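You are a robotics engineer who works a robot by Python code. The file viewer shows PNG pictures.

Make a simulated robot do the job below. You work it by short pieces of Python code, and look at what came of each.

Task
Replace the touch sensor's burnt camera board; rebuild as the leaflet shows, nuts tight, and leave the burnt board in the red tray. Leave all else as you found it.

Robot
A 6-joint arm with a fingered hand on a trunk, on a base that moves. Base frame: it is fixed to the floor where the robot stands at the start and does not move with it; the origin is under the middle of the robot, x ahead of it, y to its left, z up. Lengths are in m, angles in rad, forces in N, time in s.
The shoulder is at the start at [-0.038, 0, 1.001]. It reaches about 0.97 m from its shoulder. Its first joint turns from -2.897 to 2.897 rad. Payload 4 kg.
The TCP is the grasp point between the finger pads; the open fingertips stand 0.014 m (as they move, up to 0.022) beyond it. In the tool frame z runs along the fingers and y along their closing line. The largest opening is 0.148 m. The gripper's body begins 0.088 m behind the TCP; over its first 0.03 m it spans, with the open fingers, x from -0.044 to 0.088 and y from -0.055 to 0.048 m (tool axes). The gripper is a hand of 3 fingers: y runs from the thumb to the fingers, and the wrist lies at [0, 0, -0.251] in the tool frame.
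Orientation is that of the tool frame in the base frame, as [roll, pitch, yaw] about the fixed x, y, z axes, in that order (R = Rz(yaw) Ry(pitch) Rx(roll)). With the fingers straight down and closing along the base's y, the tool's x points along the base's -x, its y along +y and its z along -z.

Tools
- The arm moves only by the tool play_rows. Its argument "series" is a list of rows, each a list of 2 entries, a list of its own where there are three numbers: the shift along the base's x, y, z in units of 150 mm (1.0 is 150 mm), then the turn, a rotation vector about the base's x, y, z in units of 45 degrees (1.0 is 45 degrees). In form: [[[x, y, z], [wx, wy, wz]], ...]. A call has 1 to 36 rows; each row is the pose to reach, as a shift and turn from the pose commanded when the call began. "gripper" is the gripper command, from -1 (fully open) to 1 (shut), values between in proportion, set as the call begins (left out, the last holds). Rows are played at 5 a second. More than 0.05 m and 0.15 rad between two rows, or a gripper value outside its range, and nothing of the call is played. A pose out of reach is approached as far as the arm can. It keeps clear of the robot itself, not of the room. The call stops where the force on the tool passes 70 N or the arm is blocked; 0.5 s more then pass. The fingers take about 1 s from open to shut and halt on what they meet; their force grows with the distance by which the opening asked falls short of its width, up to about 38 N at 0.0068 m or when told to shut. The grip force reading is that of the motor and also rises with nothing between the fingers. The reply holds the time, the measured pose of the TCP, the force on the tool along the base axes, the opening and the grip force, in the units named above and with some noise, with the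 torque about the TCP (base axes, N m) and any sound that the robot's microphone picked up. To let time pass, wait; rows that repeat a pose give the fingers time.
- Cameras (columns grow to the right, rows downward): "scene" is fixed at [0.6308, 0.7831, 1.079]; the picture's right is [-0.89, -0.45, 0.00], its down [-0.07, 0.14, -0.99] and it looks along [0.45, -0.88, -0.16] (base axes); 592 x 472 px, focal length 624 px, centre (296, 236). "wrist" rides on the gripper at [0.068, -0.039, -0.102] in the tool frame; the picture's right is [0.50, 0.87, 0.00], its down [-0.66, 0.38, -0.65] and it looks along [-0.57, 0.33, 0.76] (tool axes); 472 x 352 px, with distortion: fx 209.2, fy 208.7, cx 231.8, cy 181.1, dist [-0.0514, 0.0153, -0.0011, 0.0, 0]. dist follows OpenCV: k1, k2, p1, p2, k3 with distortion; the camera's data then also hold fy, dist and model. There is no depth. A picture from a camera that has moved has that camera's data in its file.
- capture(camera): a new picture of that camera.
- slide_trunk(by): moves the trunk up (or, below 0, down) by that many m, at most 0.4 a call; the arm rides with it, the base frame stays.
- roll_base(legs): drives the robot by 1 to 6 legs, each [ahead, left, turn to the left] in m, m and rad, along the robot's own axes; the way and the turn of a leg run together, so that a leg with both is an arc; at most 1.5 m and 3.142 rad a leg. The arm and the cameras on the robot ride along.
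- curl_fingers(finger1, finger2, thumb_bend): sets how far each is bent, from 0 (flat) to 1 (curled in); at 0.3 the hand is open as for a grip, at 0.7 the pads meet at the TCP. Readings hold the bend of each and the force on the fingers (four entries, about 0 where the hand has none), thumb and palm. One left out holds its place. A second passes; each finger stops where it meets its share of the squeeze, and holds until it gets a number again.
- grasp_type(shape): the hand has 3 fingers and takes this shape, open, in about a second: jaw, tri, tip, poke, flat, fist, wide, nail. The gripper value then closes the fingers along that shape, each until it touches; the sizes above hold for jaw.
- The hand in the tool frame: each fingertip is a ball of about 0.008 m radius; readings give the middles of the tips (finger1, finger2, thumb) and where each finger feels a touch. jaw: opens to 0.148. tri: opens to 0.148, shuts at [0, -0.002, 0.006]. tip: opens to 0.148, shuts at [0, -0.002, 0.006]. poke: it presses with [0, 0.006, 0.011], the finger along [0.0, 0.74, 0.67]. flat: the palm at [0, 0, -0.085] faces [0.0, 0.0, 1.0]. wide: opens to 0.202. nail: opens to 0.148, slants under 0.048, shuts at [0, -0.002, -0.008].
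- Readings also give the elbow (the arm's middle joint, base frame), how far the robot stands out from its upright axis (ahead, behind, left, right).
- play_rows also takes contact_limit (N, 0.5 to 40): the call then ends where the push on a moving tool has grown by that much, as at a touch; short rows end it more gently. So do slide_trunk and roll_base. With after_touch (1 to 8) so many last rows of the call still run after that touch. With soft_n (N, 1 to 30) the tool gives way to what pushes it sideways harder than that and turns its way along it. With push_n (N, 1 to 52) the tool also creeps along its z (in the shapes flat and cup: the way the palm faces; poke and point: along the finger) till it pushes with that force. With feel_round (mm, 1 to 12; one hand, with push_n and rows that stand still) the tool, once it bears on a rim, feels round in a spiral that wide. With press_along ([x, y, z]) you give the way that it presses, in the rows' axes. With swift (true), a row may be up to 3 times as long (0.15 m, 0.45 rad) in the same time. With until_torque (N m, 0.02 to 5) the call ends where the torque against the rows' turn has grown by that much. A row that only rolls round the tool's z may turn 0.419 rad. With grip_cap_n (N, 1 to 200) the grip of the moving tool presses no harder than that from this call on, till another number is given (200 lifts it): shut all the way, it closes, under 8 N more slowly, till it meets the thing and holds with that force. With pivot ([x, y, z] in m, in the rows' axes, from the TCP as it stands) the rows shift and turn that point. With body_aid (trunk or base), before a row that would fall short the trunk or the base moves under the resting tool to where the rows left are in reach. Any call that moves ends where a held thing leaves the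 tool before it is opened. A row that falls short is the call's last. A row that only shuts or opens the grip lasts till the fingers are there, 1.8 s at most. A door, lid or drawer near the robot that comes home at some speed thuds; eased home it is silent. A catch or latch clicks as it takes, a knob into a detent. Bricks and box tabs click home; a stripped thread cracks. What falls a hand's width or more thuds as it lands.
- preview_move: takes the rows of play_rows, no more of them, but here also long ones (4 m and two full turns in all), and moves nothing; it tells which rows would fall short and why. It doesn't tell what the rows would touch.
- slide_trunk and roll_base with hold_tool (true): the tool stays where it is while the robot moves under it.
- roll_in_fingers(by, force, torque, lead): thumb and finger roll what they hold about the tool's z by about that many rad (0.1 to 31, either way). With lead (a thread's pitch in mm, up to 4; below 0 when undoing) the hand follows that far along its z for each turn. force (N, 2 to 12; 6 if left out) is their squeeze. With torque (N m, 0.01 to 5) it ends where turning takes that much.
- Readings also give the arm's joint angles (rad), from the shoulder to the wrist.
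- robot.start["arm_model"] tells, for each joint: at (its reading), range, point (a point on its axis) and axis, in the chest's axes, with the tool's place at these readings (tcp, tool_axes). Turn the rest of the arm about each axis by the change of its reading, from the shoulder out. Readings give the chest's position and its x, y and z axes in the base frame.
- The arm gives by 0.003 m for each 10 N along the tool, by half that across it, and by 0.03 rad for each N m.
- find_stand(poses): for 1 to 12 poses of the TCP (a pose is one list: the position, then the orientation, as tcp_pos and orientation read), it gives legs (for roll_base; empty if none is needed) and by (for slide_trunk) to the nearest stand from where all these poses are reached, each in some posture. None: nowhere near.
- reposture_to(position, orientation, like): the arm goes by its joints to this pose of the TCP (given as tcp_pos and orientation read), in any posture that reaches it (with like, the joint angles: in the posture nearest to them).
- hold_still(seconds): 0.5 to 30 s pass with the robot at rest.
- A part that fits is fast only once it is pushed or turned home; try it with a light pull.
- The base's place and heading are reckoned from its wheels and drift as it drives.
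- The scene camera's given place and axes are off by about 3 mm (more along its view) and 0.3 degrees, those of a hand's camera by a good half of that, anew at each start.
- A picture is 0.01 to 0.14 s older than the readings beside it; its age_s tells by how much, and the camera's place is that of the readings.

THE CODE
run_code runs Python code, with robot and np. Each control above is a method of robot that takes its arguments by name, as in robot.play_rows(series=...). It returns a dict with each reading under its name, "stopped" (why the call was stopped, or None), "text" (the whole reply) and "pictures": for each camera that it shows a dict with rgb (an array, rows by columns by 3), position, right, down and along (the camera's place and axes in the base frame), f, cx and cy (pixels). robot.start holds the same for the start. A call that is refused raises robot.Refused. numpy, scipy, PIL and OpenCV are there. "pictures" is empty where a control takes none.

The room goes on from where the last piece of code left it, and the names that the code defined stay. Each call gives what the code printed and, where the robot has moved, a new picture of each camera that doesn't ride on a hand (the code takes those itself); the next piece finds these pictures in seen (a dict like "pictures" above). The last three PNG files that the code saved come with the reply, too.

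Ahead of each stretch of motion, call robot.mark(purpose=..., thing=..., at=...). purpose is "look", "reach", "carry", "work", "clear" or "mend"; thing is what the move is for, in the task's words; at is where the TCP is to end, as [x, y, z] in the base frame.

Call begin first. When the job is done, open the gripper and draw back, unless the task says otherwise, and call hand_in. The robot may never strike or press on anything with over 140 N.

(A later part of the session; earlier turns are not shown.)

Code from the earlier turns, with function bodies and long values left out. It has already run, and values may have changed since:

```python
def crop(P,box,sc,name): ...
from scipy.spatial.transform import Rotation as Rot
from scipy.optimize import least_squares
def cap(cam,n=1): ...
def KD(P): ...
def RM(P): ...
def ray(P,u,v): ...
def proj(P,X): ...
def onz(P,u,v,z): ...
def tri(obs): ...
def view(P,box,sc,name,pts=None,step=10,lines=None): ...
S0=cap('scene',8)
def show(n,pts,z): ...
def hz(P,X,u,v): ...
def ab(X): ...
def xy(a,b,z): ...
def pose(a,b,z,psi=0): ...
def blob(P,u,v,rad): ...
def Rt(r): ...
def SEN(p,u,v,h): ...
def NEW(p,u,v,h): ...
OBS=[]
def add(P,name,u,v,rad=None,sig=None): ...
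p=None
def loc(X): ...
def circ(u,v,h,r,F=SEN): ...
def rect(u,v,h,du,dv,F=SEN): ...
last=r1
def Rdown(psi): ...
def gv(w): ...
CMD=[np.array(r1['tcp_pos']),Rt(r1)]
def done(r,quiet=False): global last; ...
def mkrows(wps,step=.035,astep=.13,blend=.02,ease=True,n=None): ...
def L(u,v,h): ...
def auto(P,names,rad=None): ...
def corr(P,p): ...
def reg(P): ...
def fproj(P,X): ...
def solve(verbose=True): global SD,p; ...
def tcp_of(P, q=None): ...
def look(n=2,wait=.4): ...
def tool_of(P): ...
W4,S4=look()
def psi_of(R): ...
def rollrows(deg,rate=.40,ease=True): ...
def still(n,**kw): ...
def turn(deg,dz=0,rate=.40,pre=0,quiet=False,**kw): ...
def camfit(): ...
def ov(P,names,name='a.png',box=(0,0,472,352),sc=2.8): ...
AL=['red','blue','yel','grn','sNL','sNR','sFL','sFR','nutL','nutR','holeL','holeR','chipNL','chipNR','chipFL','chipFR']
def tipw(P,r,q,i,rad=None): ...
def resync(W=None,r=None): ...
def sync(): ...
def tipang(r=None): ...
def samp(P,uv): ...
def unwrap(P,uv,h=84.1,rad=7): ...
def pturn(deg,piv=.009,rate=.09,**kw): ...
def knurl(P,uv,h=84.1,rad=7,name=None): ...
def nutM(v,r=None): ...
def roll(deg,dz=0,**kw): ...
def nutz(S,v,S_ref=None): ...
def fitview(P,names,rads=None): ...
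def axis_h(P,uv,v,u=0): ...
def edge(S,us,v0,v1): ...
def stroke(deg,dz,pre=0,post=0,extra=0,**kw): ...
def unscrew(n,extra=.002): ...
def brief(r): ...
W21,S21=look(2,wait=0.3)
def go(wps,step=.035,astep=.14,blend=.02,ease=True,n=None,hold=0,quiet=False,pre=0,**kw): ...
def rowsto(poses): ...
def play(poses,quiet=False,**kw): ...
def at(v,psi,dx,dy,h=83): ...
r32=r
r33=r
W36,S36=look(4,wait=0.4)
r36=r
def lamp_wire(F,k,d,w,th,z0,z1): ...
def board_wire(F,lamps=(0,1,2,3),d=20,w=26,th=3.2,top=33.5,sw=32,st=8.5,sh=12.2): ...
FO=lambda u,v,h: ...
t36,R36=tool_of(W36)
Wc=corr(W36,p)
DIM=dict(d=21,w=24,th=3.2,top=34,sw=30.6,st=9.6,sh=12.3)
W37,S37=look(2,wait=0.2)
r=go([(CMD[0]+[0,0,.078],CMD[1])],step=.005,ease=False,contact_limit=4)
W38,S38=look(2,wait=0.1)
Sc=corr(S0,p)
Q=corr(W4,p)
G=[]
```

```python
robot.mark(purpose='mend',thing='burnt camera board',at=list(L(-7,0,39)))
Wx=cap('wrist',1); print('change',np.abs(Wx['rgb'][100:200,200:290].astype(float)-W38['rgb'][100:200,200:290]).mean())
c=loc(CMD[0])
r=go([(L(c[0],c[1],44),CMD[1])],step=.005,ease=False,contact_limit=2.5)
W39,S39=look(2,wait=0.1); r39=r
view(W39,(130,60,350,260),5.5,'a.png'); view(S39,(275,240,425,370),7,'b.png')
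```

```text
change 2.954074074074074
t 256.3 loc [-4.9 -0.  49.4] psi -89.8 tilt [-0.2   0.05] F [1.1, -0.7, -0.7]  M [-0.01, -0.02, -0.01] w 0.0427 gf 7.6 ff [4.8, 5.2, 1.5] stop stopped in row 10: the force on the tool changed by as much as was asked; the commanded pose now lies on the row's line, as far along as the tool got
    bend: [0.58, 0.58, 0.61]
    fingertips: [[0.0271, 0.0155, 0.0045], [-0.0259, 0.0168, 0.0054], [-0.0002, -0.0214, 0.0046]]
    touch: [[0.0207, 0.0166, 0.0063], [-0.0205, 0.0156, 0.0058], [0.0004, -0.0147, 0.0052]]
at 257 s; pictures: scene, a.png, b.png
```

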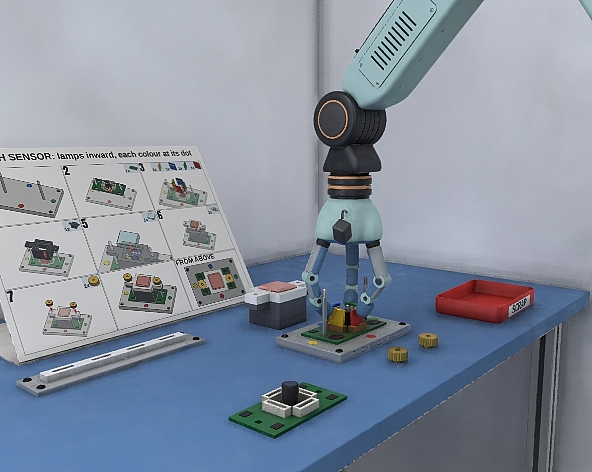

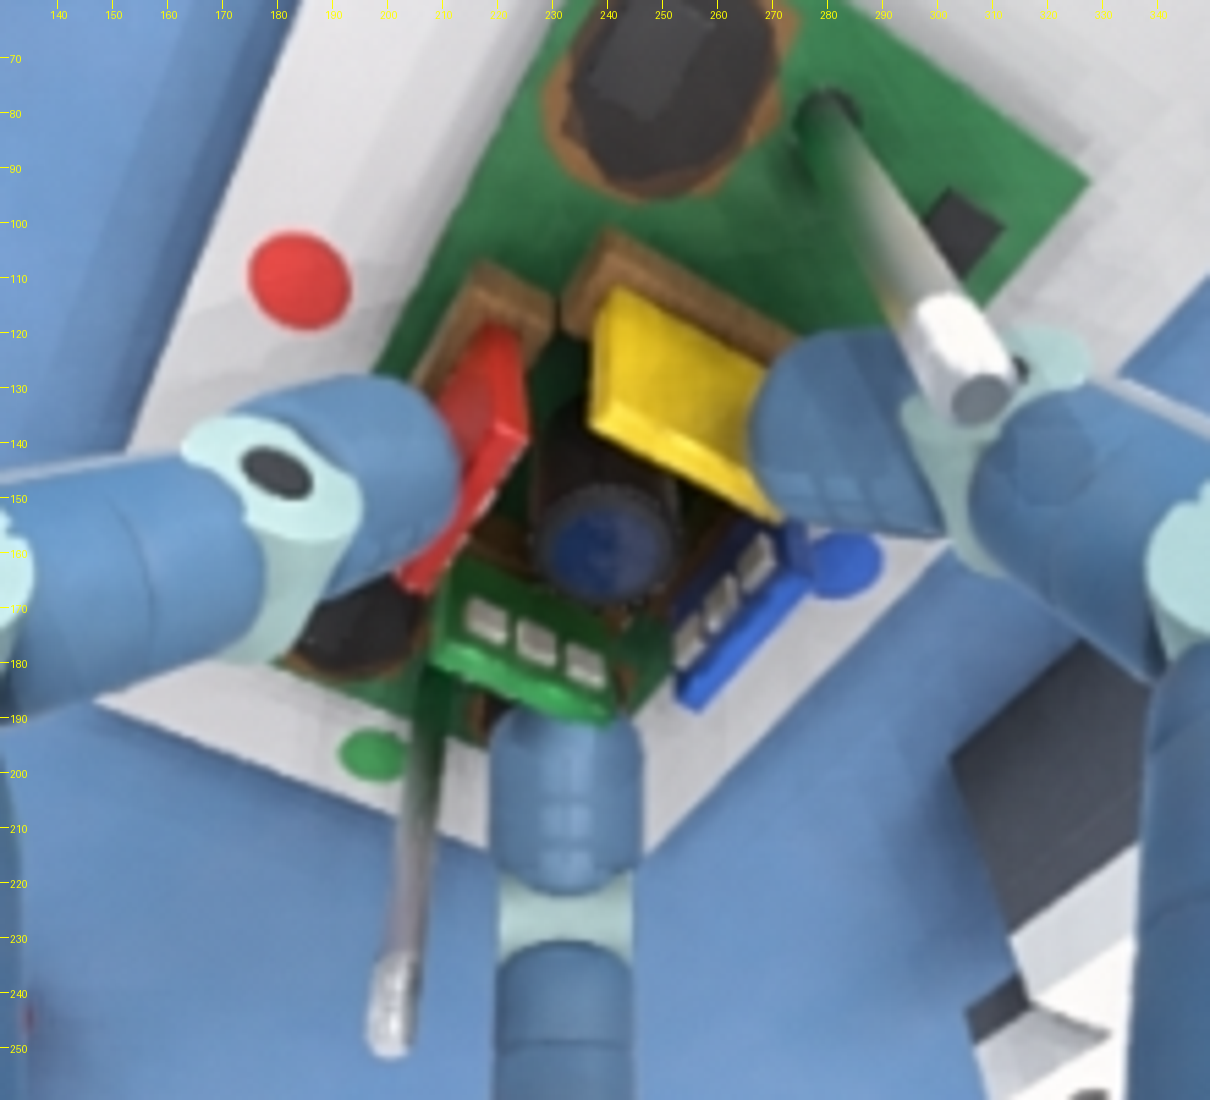

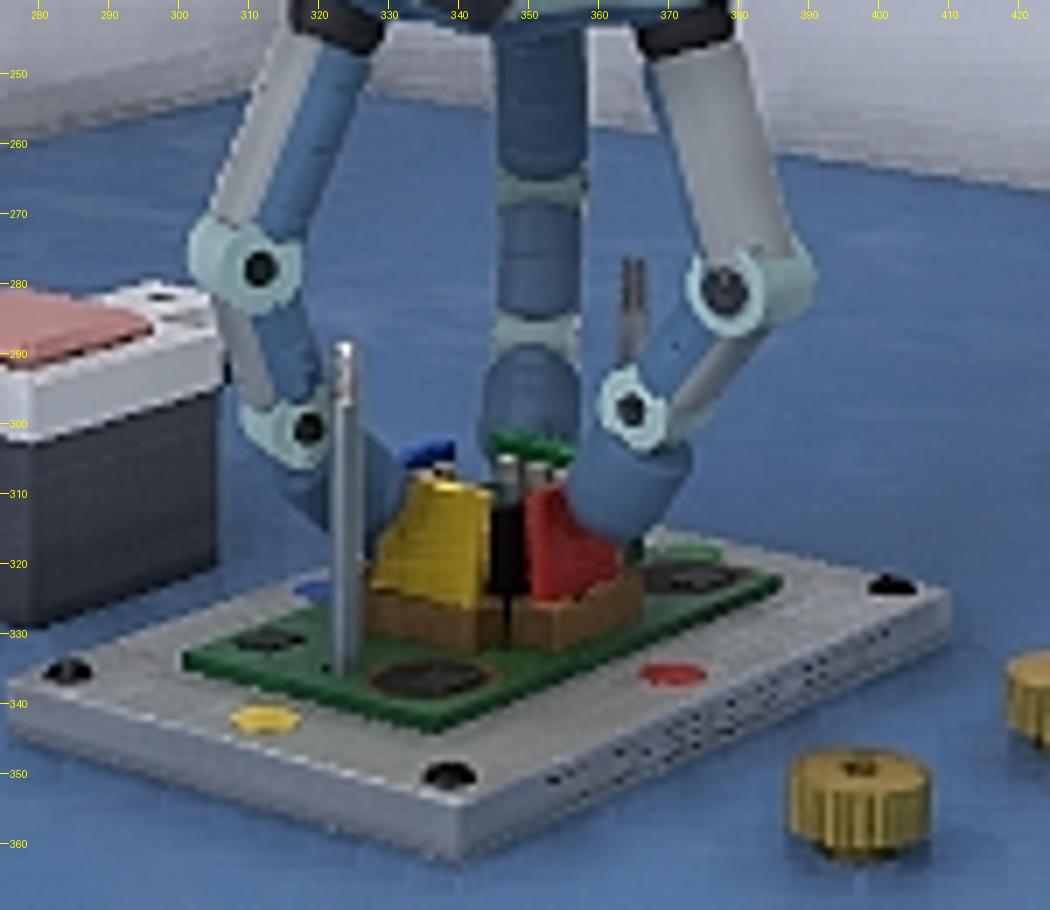

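```python
r=go([(L(-6,0,37.5),Rdown(-90))],step=.005,ease=False,pre=3,gripper=gv(.060))
r=still(7,gripper=1,grip_cap_n=7); print(tipang())
W40,S40=look(2,wait=0.2); r40=r
view(W40,(130,60,350,260),5.5,'a.png'); view(S40,(295,260,405,355),10,'b.png')
```

```text
t 261.1 loc [-6.3 -1.6 38.5] psi -89.8 tilt [-0.2   0.05] F [0.5, 0.0, 0.1]  M [-0.01, 0.0, 0.01] w 0.0604 gf 0.0 ff [0.1, 0.0, 0.0] stop None
    bend: [0.54, 0.54, 0.54]
    fingertips: [[0.0332, 0.0196, 0.0064], [-0.033, 0.0185, 0.0068], [0.0001, -0.0382, 0.0059]]
t 267.4 loc [-6.1 -1.1 38.7] psi -89.7 tilt [-0.14  0.03] F [0.0, 0.2, 0.8] [-0.16, 0.3, 0.34] M [-0.01, -0.05, 0.02] w 0.0396 gf 7.0 ff [5.7, 5.1, 4.3] stop None
    bend: [0.57, 0.56, 0.63]
    fingertips: [[0.0288, 0.0142, 0.0057], [-0.0287, 0.0156, 0.0062], [0.0006, -0.0206, 0.0049]]
    touch: [[0.0263, 0.0183, 0.0142], [-0.0259, 0.0192, 0.0138], [-0.0003, -0.0141, 0.0058]]
(array([-4.,  1.,  2.]), array([32.1, 32.7, 20.6]))
at 268 s; pictures: scene, a.png, b.png
```

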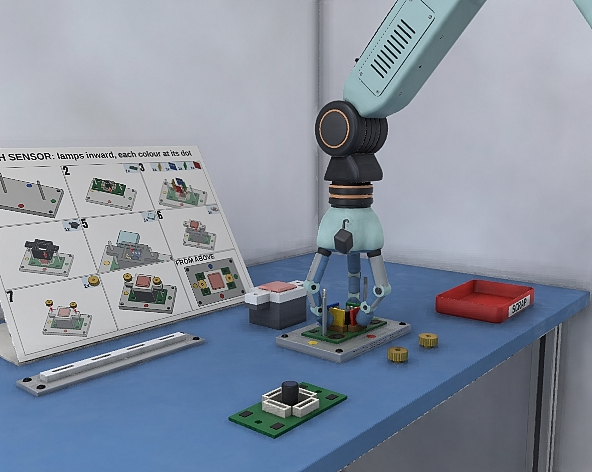

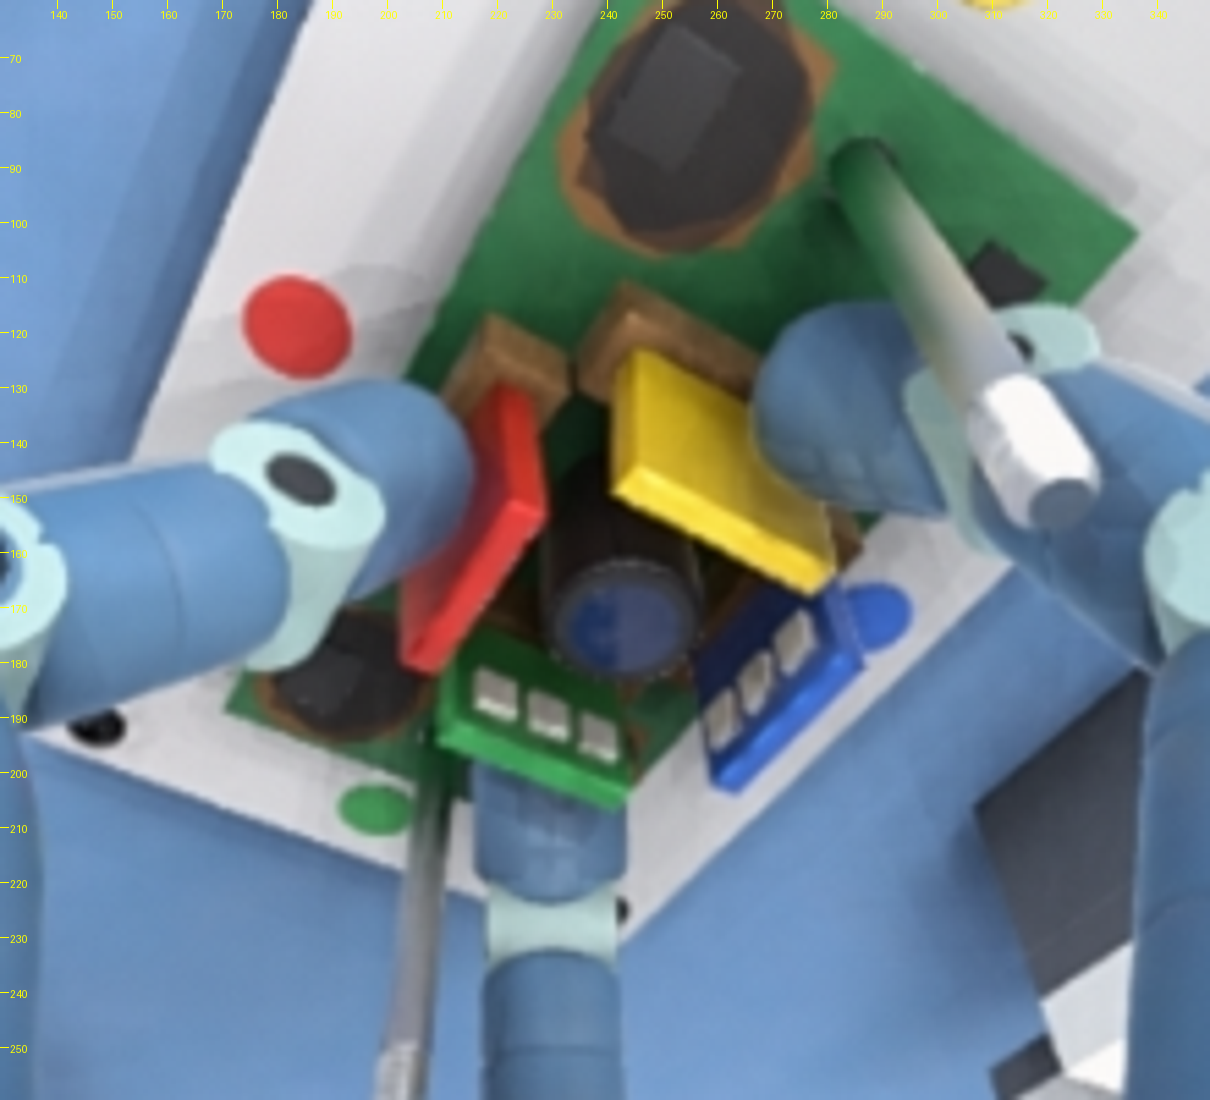

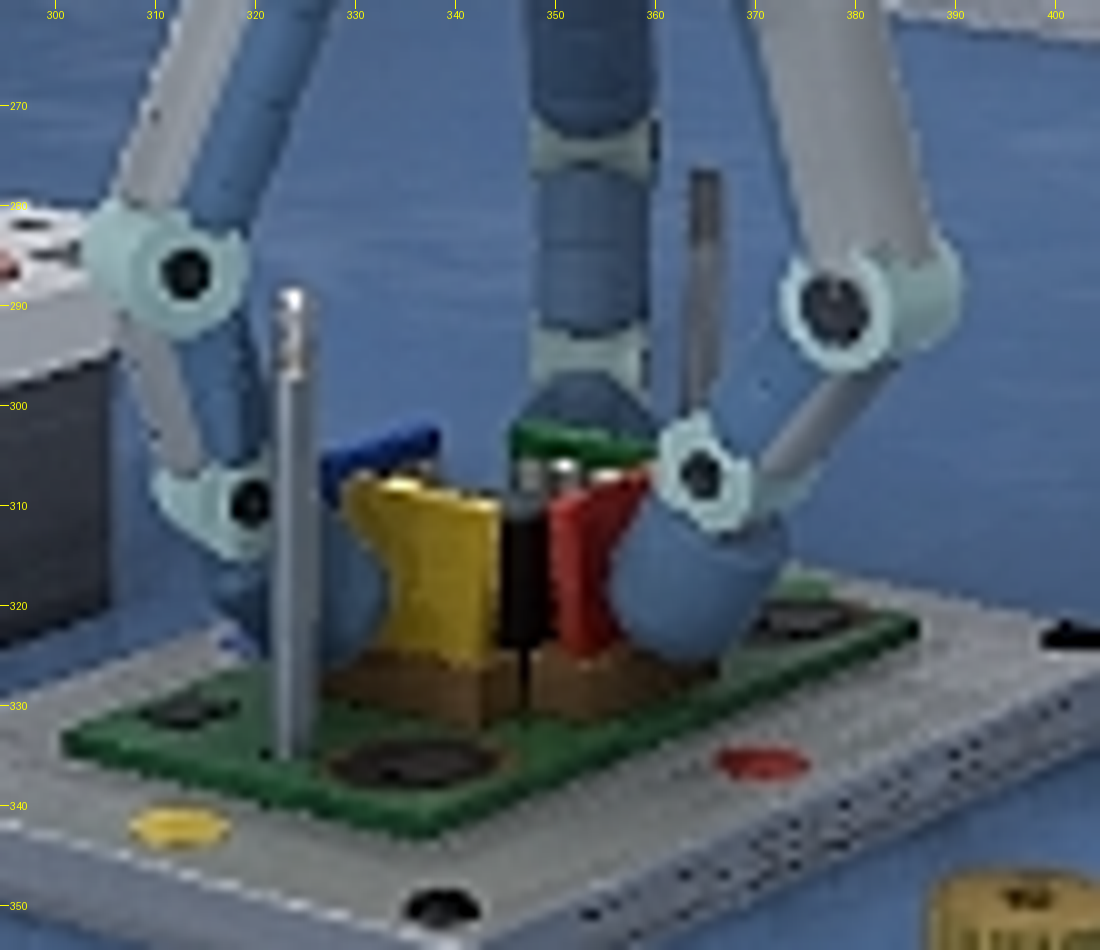

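```python
robot.mark(purpose='carry',thing='burnt camera board',at=list(L(-88,-282,30)))
r=go([(CMD[0]+[0,0,.078],CMD[1])],step=.005,ease=False,contact_limit=4)
W41,S41=look(2,wait=0.1); r41=r
view(W41,(130,60,350,260),5.5,'a.png'); view(S41,(275,210,425,370),7,'b.png')
```

```text
t 271.9 loc [ -6.6  -0.7 115.9] psi -89.8 tilt [-0.2   0.05] F [-0.2, -0.6, -1.0]  M [0.01, -0.03, 0.0] w 0.0363 gf 6.6 ff [4.5, 4.3, 4.0] stop None
    bend: [0.58, 0.58, 0.63]
    fingertips: [[0.0274, 0.0133, 0.0057], [-0.0281, 0.0128, 0.0049], [0.0001, -0.018, 0.0044]]
    touch: [[0.0212, 0.0126, 0.0059], [-0.0222, 0.0133, 0.006], [-0.0003, -0.0117, 0.0064]]
at 272 s; pictures: scene, a.png, b.png
```

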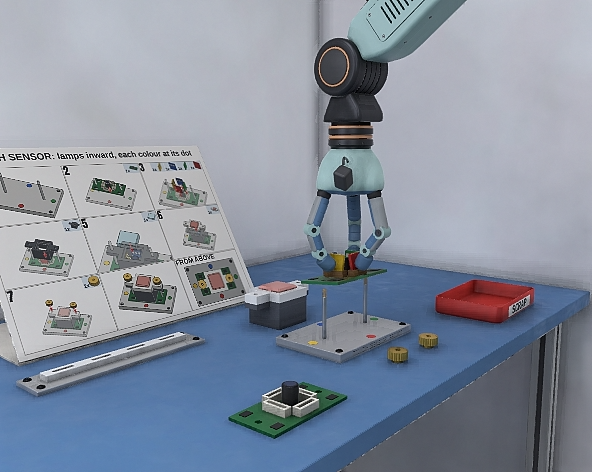

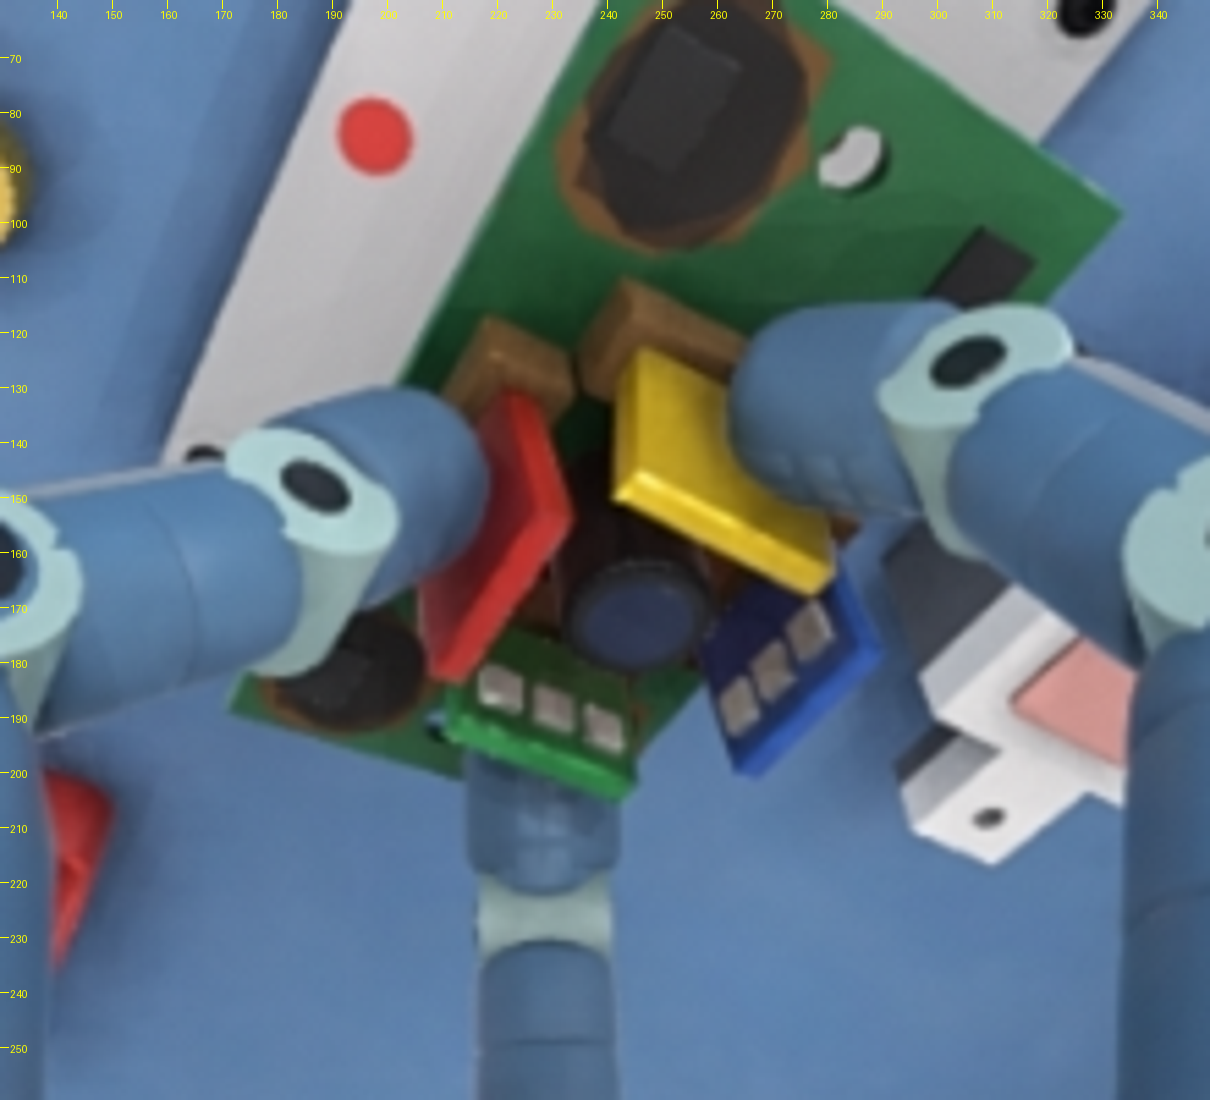

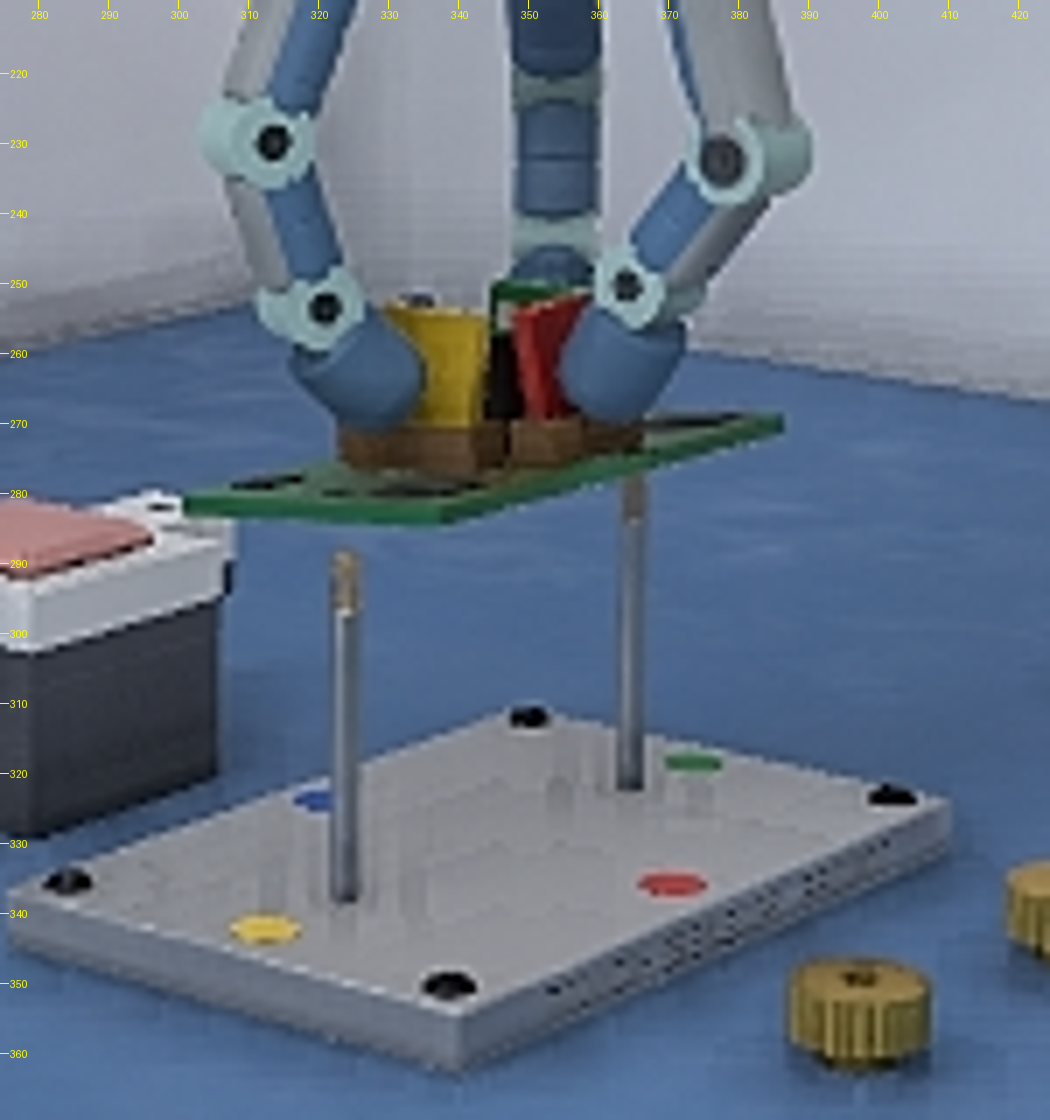

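```python
r=go([(L(-12,-8,123),Rdown(-90)),(L(-70,-170,122),Rdown(-89)),(L(-88,-282,92),Rdown(-88)),(L(-88,-282,66),Rdown(-88))],step=.03,blend=.012)
W42,S42=look(1,wait=0); r42=r
view(W42,(0,0,472,352),2.6,'a.png',step=20); view(S42,(420,220,560,335),8,'b.png')
```

```text
t 277.7 loc [ -89.4 -283.7   67.3] psi -88.3 tilt [ 0.11 -0.2 ] F [0.4, -0.7, -0.8]  M [-0.02, 0.02, 0.03] w 0.0359 gf 6.9 ff [4.5, 4.3, 3.6] stop None
    bend: [0.58, 0.58, 0.63]
    fingertips: [[0.0274, 0.0133, 0.0057], [-0.0277, 0.0125, 0.006], [-0.0004, -0.017, 0.0044]]
    touch: [[0.0207, 0.0132, 0.0063], [-0.0217, 0.0132, 0.0059], [-0.0003, -0.0111, 0.0059]]
at 278 s; pictures: scene, a.png, b.png
```

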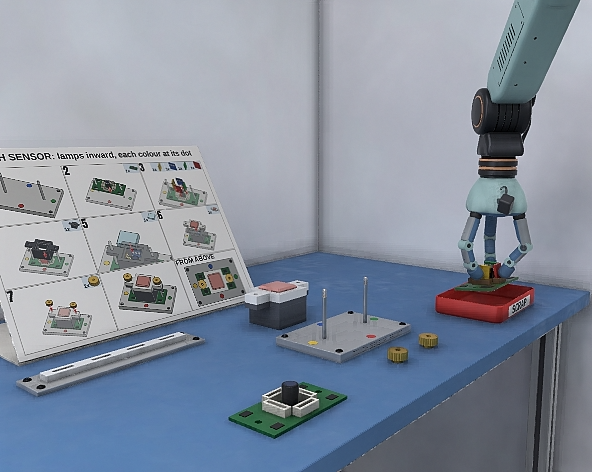

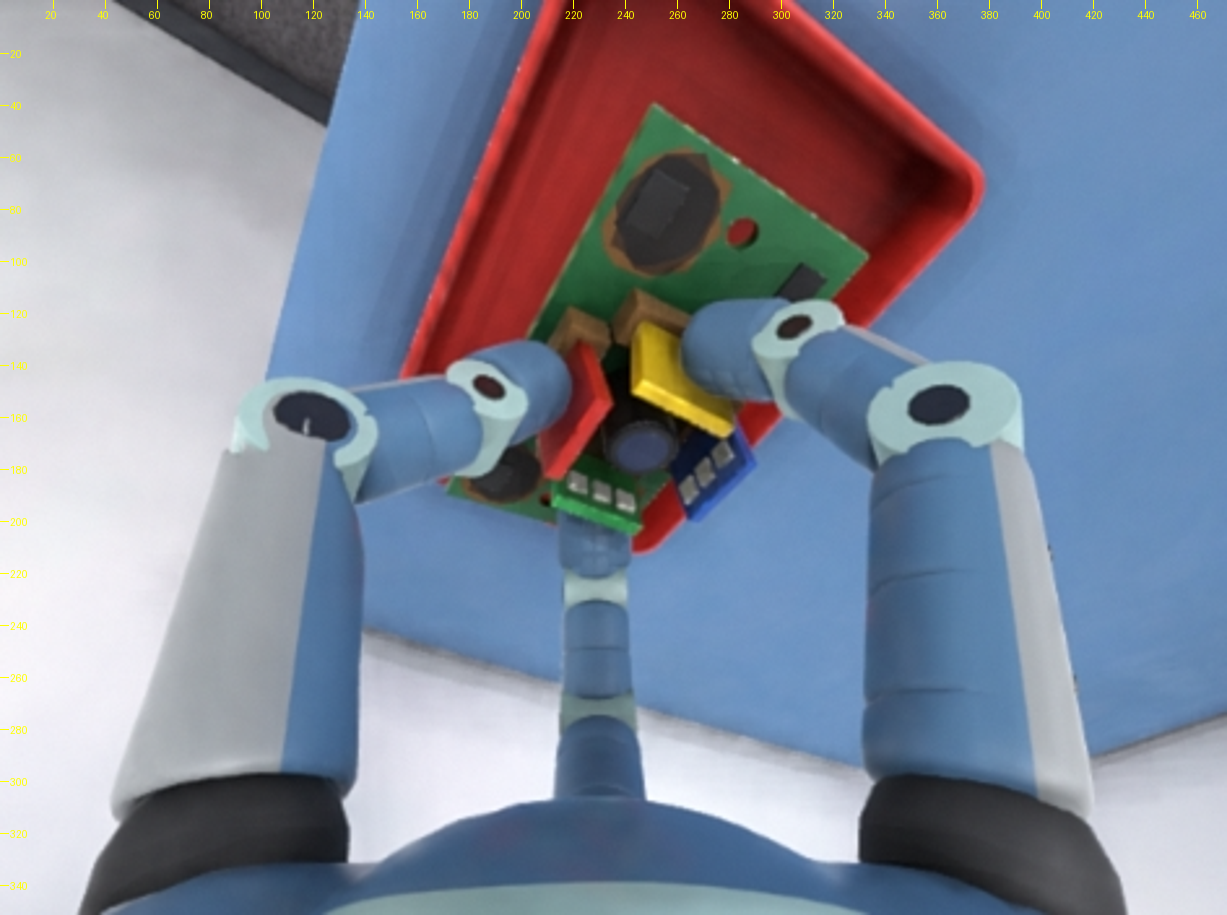

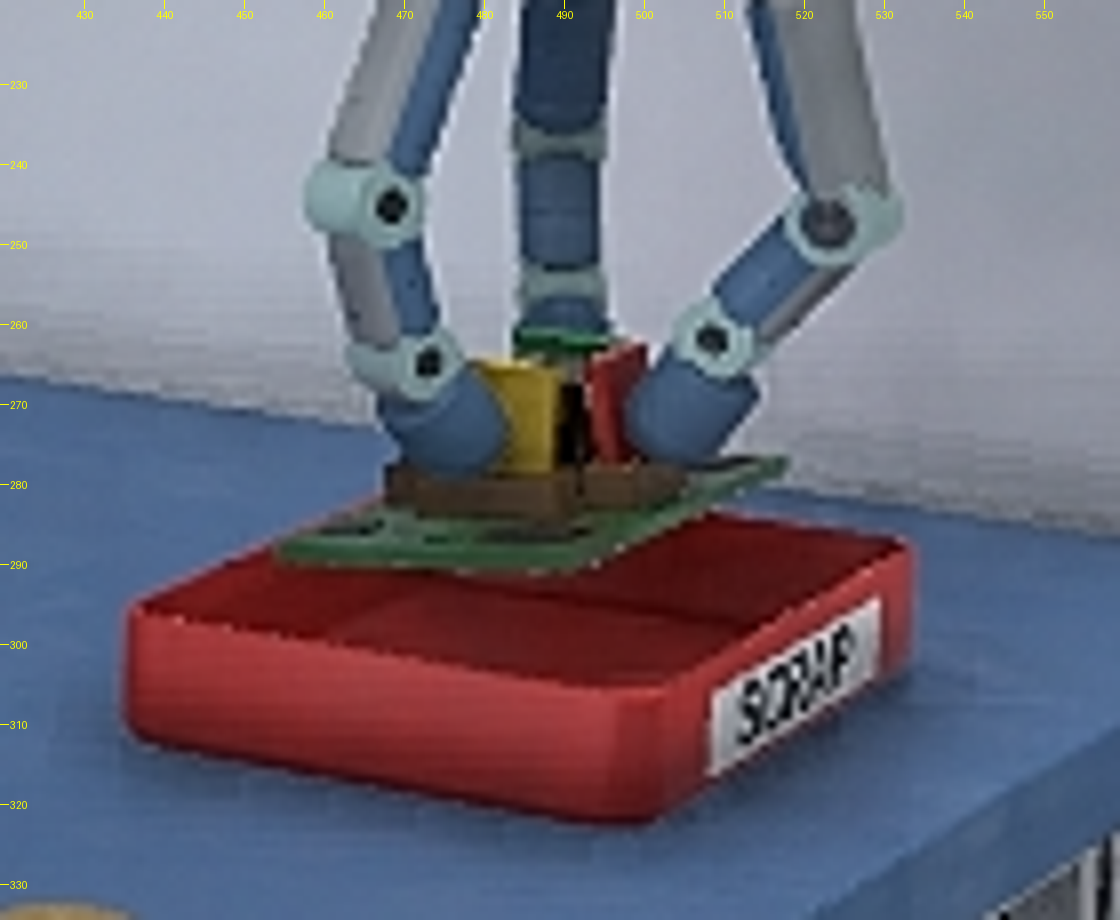

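```python
r=go([(L(-88,-282,24),CMD[1])],step=.005,ease=False,contact_limit=3)
W43,S43=look(1,wait=0); r43=r
view(W43,(130,20,380,230),5,'a.png',step=20); view(S43,(420,220,560,335),8,'b.png')
```

```text
t 282.4 loc [ -87.6 -284.4   31.1] psi -88.2 tilt [ 0.39 -0.26] F [-0.7, 0.4, 1.3]  M [0.0, -0.03, -0.04] w 0.036 gf 6.8 ff [4.8, 5.1, 3.1] stop stopped in row 9: the force on the tool changed by as much as was asked; the commanded pose now lies on the row's line, as far along as the tool got
    bend: [0.58, 0.58, 0.64]
    fingertips: [[0.0274, 0.0133, 0.0057], [-0.0276, 0.013, 0.0051], [-0.0004, -0.017, 0.0044]]
    touch: [[0.0216, 0.0126, 0.0058], [-0.0218, 0.0124, 0.0061], [0.0002, -0.0108, 0.0048]]
at 283 s; pictures: scene, a.png, b.png
```

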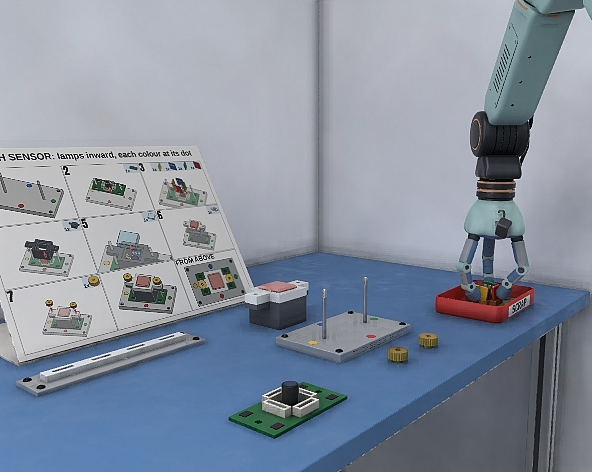

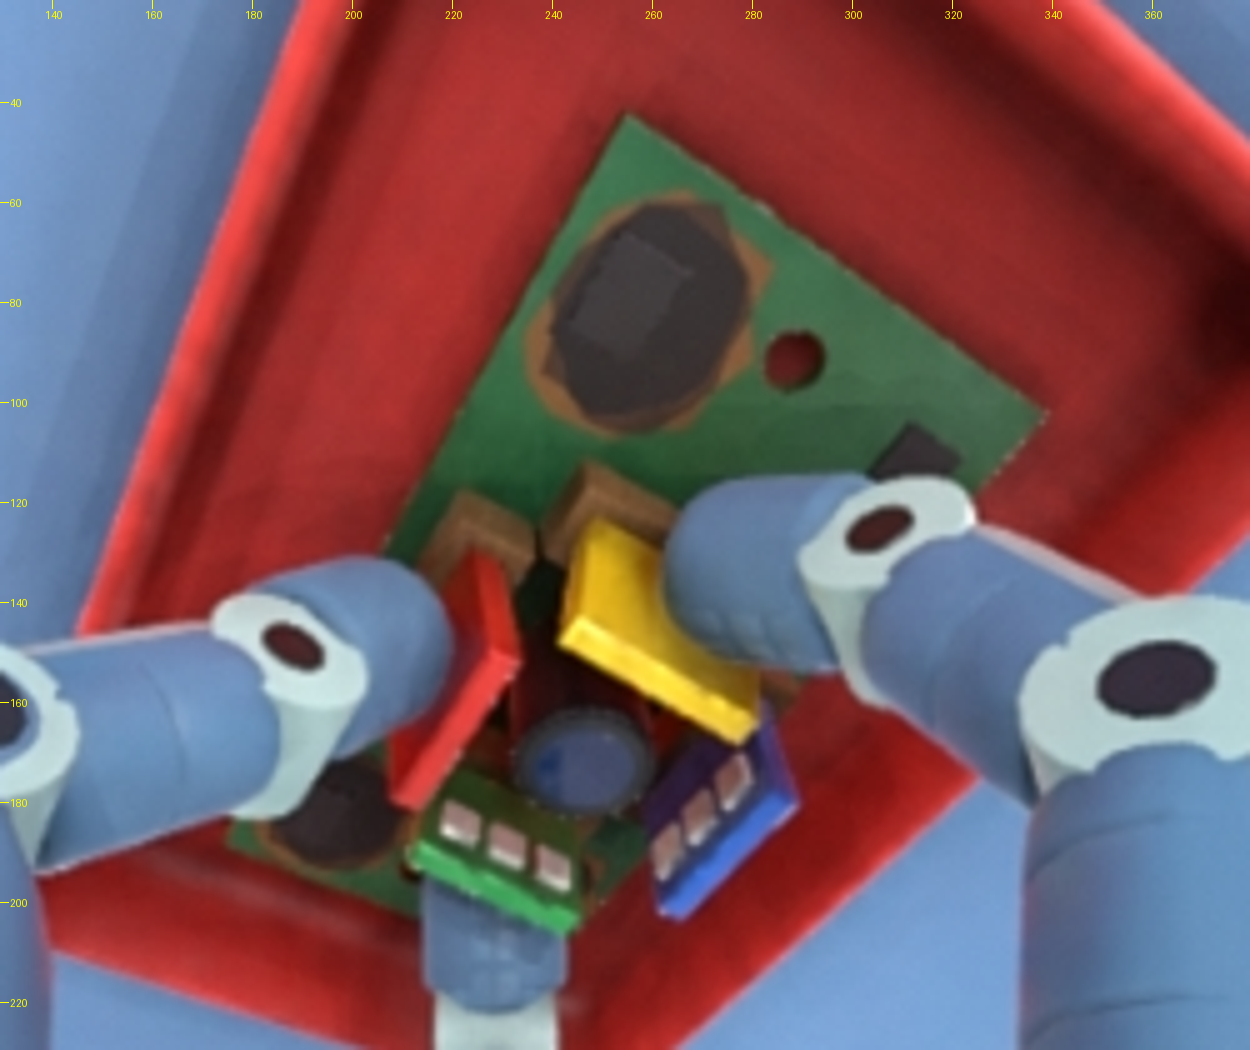

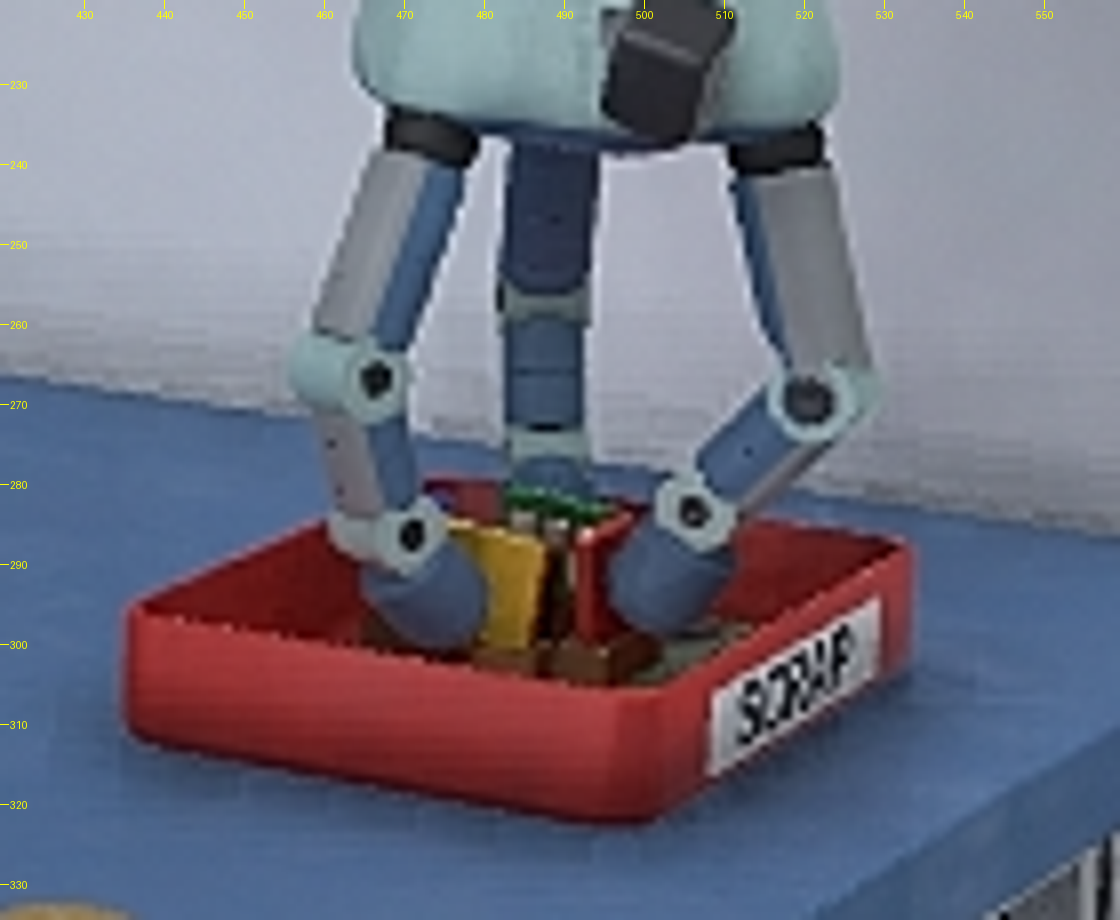

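```python
robot.mark(purpose='clear',thing='burnt camera board',at=list(L(-83,-282,75)))
c=loc(CMD[0])
r=go([(L(-84,-282,c[2]+3),CMD[1]),(L(-83,-282,50),CMD[1]),(L(-83,-282,72),CMD[1])],step=.008,blend=.003,pre=3,gripper=gv(.058))
W44,S44=look(3,wait=0.3); r44=r
print(r['joint angles'])
view(W44,(140,20,350,220),6,'a.png',step=10); view(S44,(420,220,560,335),8,'b.png')
```

```text
t 285.6 loc [ -83.1 -282.6   74.7] psi -88.3 tilt [ 0.26 -0.29] F [0.4, 0.4, -0.1]  M [0.0, 0.04, 0.06] w 0.059 gf 0.1 ff [0.0, 0.0, 0.0] stop None
    bend: [0.54, 0.54, 0.54]
    fingertips: [[0.0318, 0.019, 0.0065], [-0.0334, 0.0192, 0.006], [0.0002, -0.0356, 0.0063]]
[0.909, 0.271, 0.0, 1.918, 0.211, 0.834, -0.84]
at 286 s; pictures: scene, a.png, b.png
```

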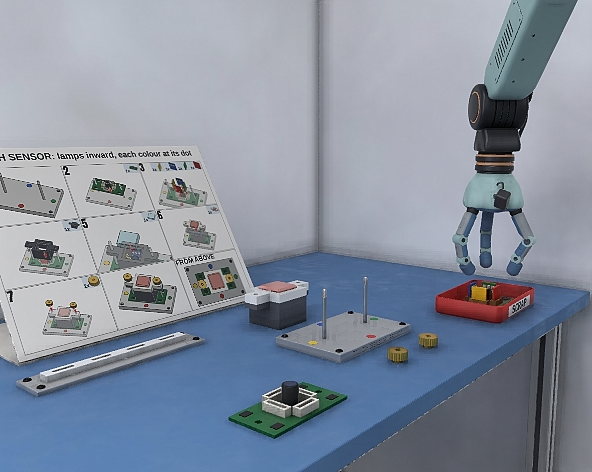

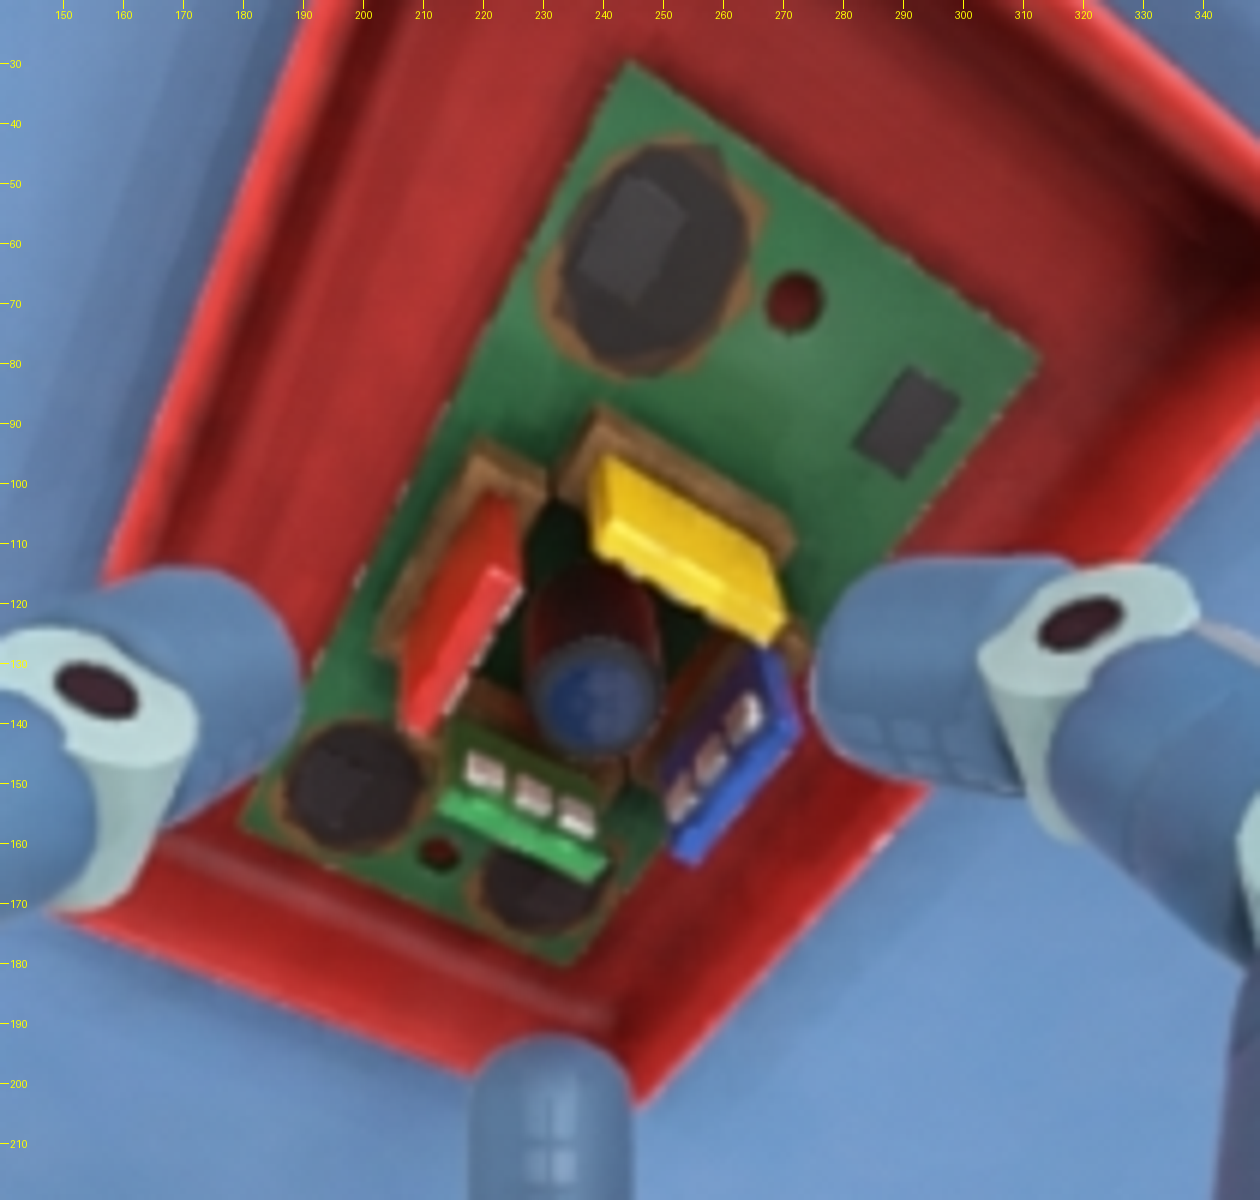

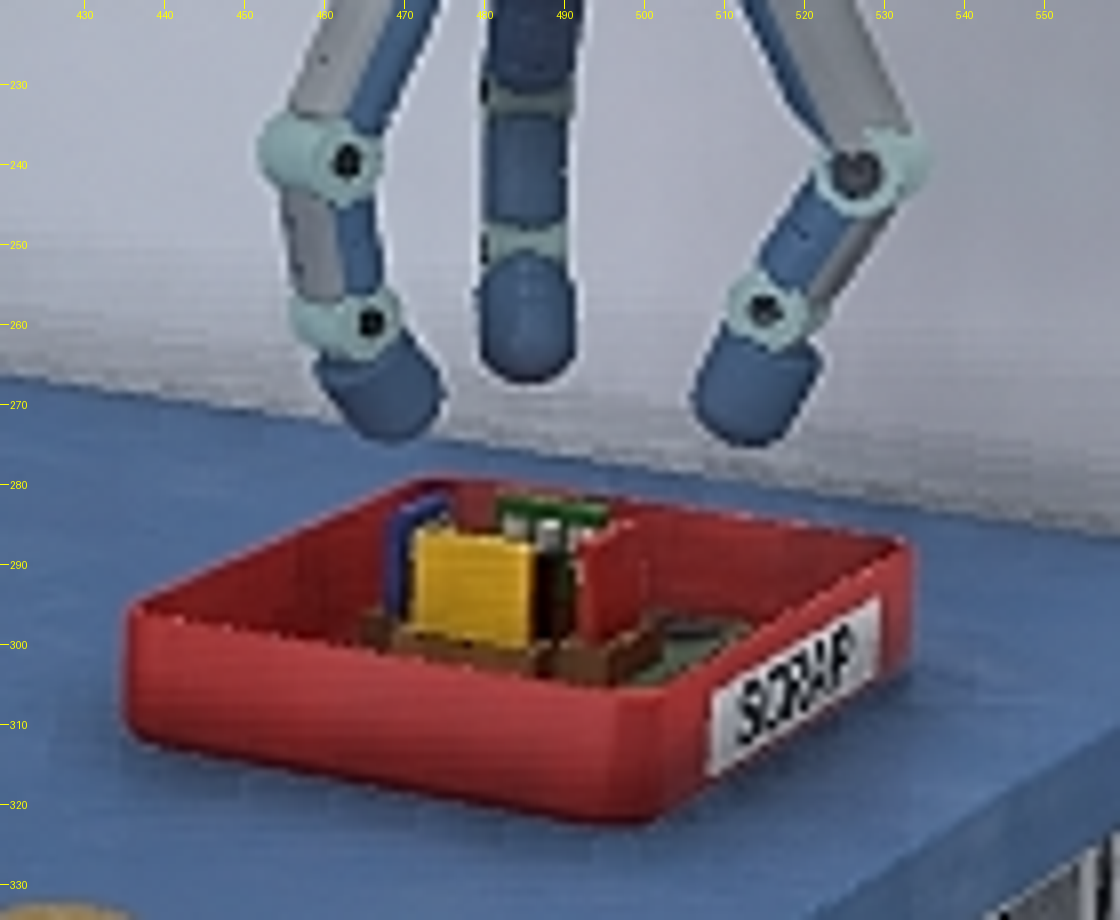

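```python
def BF(b):
    """board frame from [u,v,h,yaw(,tilt about u, tilt about v)] in the sensor's frame"""
    b=list(b)+[0,0]; R=Rot.from_euler('xyz',[b[4],b[5],b[3]],degrees=True).as_matrix()
    return lambda u,v,h:L(*(np.array(b[:3])+R@[u,v,h]))
def fitboard(P,pts,b0,sig=(30,30,1,20)):
    Q=corr(P,p); b0=np.array(b0,float); sig=np.array(sig,float)
    o=least_squares(lambda b:np.r_[np.concatenate([(fproj(Q,BF(b)(*X))-[u,v])/.4 for X,u,v in pts]),(b-b0)/sig],b0,loss='soft_l1',f_scale=2)
    print('board',o.x.round(2),'res',(o.fun[:-len(b0)]*.4).round(1)); return o.x
OLD=fitboard(W44,[((-30.8,58.8,3.3),244.3,29),((30.8,58.8,3.3),313.3,78.7),((-30.8,-58.8,3.3),179,157.7),((30.8,-58.8,3.3),233.8,180.7),((0,48,3.3),*blob(W44,271.8,69.9,7)),((0,-48,3.3),*blob(W44,212.5,161.8,5)),((21,43.9,3.9),*blob(W44,290.5,89.7,11))],[-81,-283,2.5,2],(30,30,3,20))
NB=loc(NEW(p,0,0,0)); print(NB,p['BT']-p['T'])
robot.mark(purpose='reach',thing='new camera board',at=list(L(NB[0],NB[1],27.5)))
rb0=last
r=done(robot.roll_base(legs=[[0,0.10,0]])); print(r['robot x, y, heading'],r['joint angles']); sync()
r=go([(L(-108,0,85),Rdown(-89)),(L(NB[0],NB[1],85),Rdown(-89)),(L(NB[0],NB[1],62),Rdown(-89))],step=.04,gripper=gv(.032))
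W45,S45=look(3,wait=0.3); r45=r
ov(W45,AL); view(S45,(215,280,365,445),7,'b.png')
```

```text
board [ -77.62 -281.56    5.31    1.92] res [-0.2 -0.   0.   0.3  0.  -0.6  0.3  0.2 -0.   0.  -0.1  0.1  0.1 -0.2]
[-94.5824 225.1181   0.    ] 0.9090452512673863
t 287.3 loc [-106.  -182.9   73.5] psi -88.1 tilt [ 0.27 -0.29] F [-0.1, 0.4, 0.0]  M [-0.03, -0.02, -0.01] w 0.059 gf 0.0 ff [0.0, 0.1, 0.0] stop None
    bend: [0.54, 0.54, 0.54]
    fingertips: [[0.0318, 0.019, 0.0065], [-0.0334, 0.0192, 0.006], [0.0002, -0.0356, 0.0063]]
[0.5525, 0.1973, -0.013] [0.909, 0.272, 0.0, 1.918, 0.211, 0.834, -0.84]
t 290.5 loc [-94.9 227.3  62.6] psi -89.2 tilt [0.02 0.23] F [0.6, 0.2, -1.0]  M [0.02, -0.01, 0.0] w 0.0304 gf 0.0 ff [0.0, 0.1, 0.0] stop None
    bend: [0.61, 0.61, 0.62]
    fingertips: [[0.0207, 0.0126, 0.0055], [-0.0209, 0.0118, 0.0056], [0.0003, -0.0244, 0.0058]]
at 290 s; pictures: scene, a.png, b.png
```

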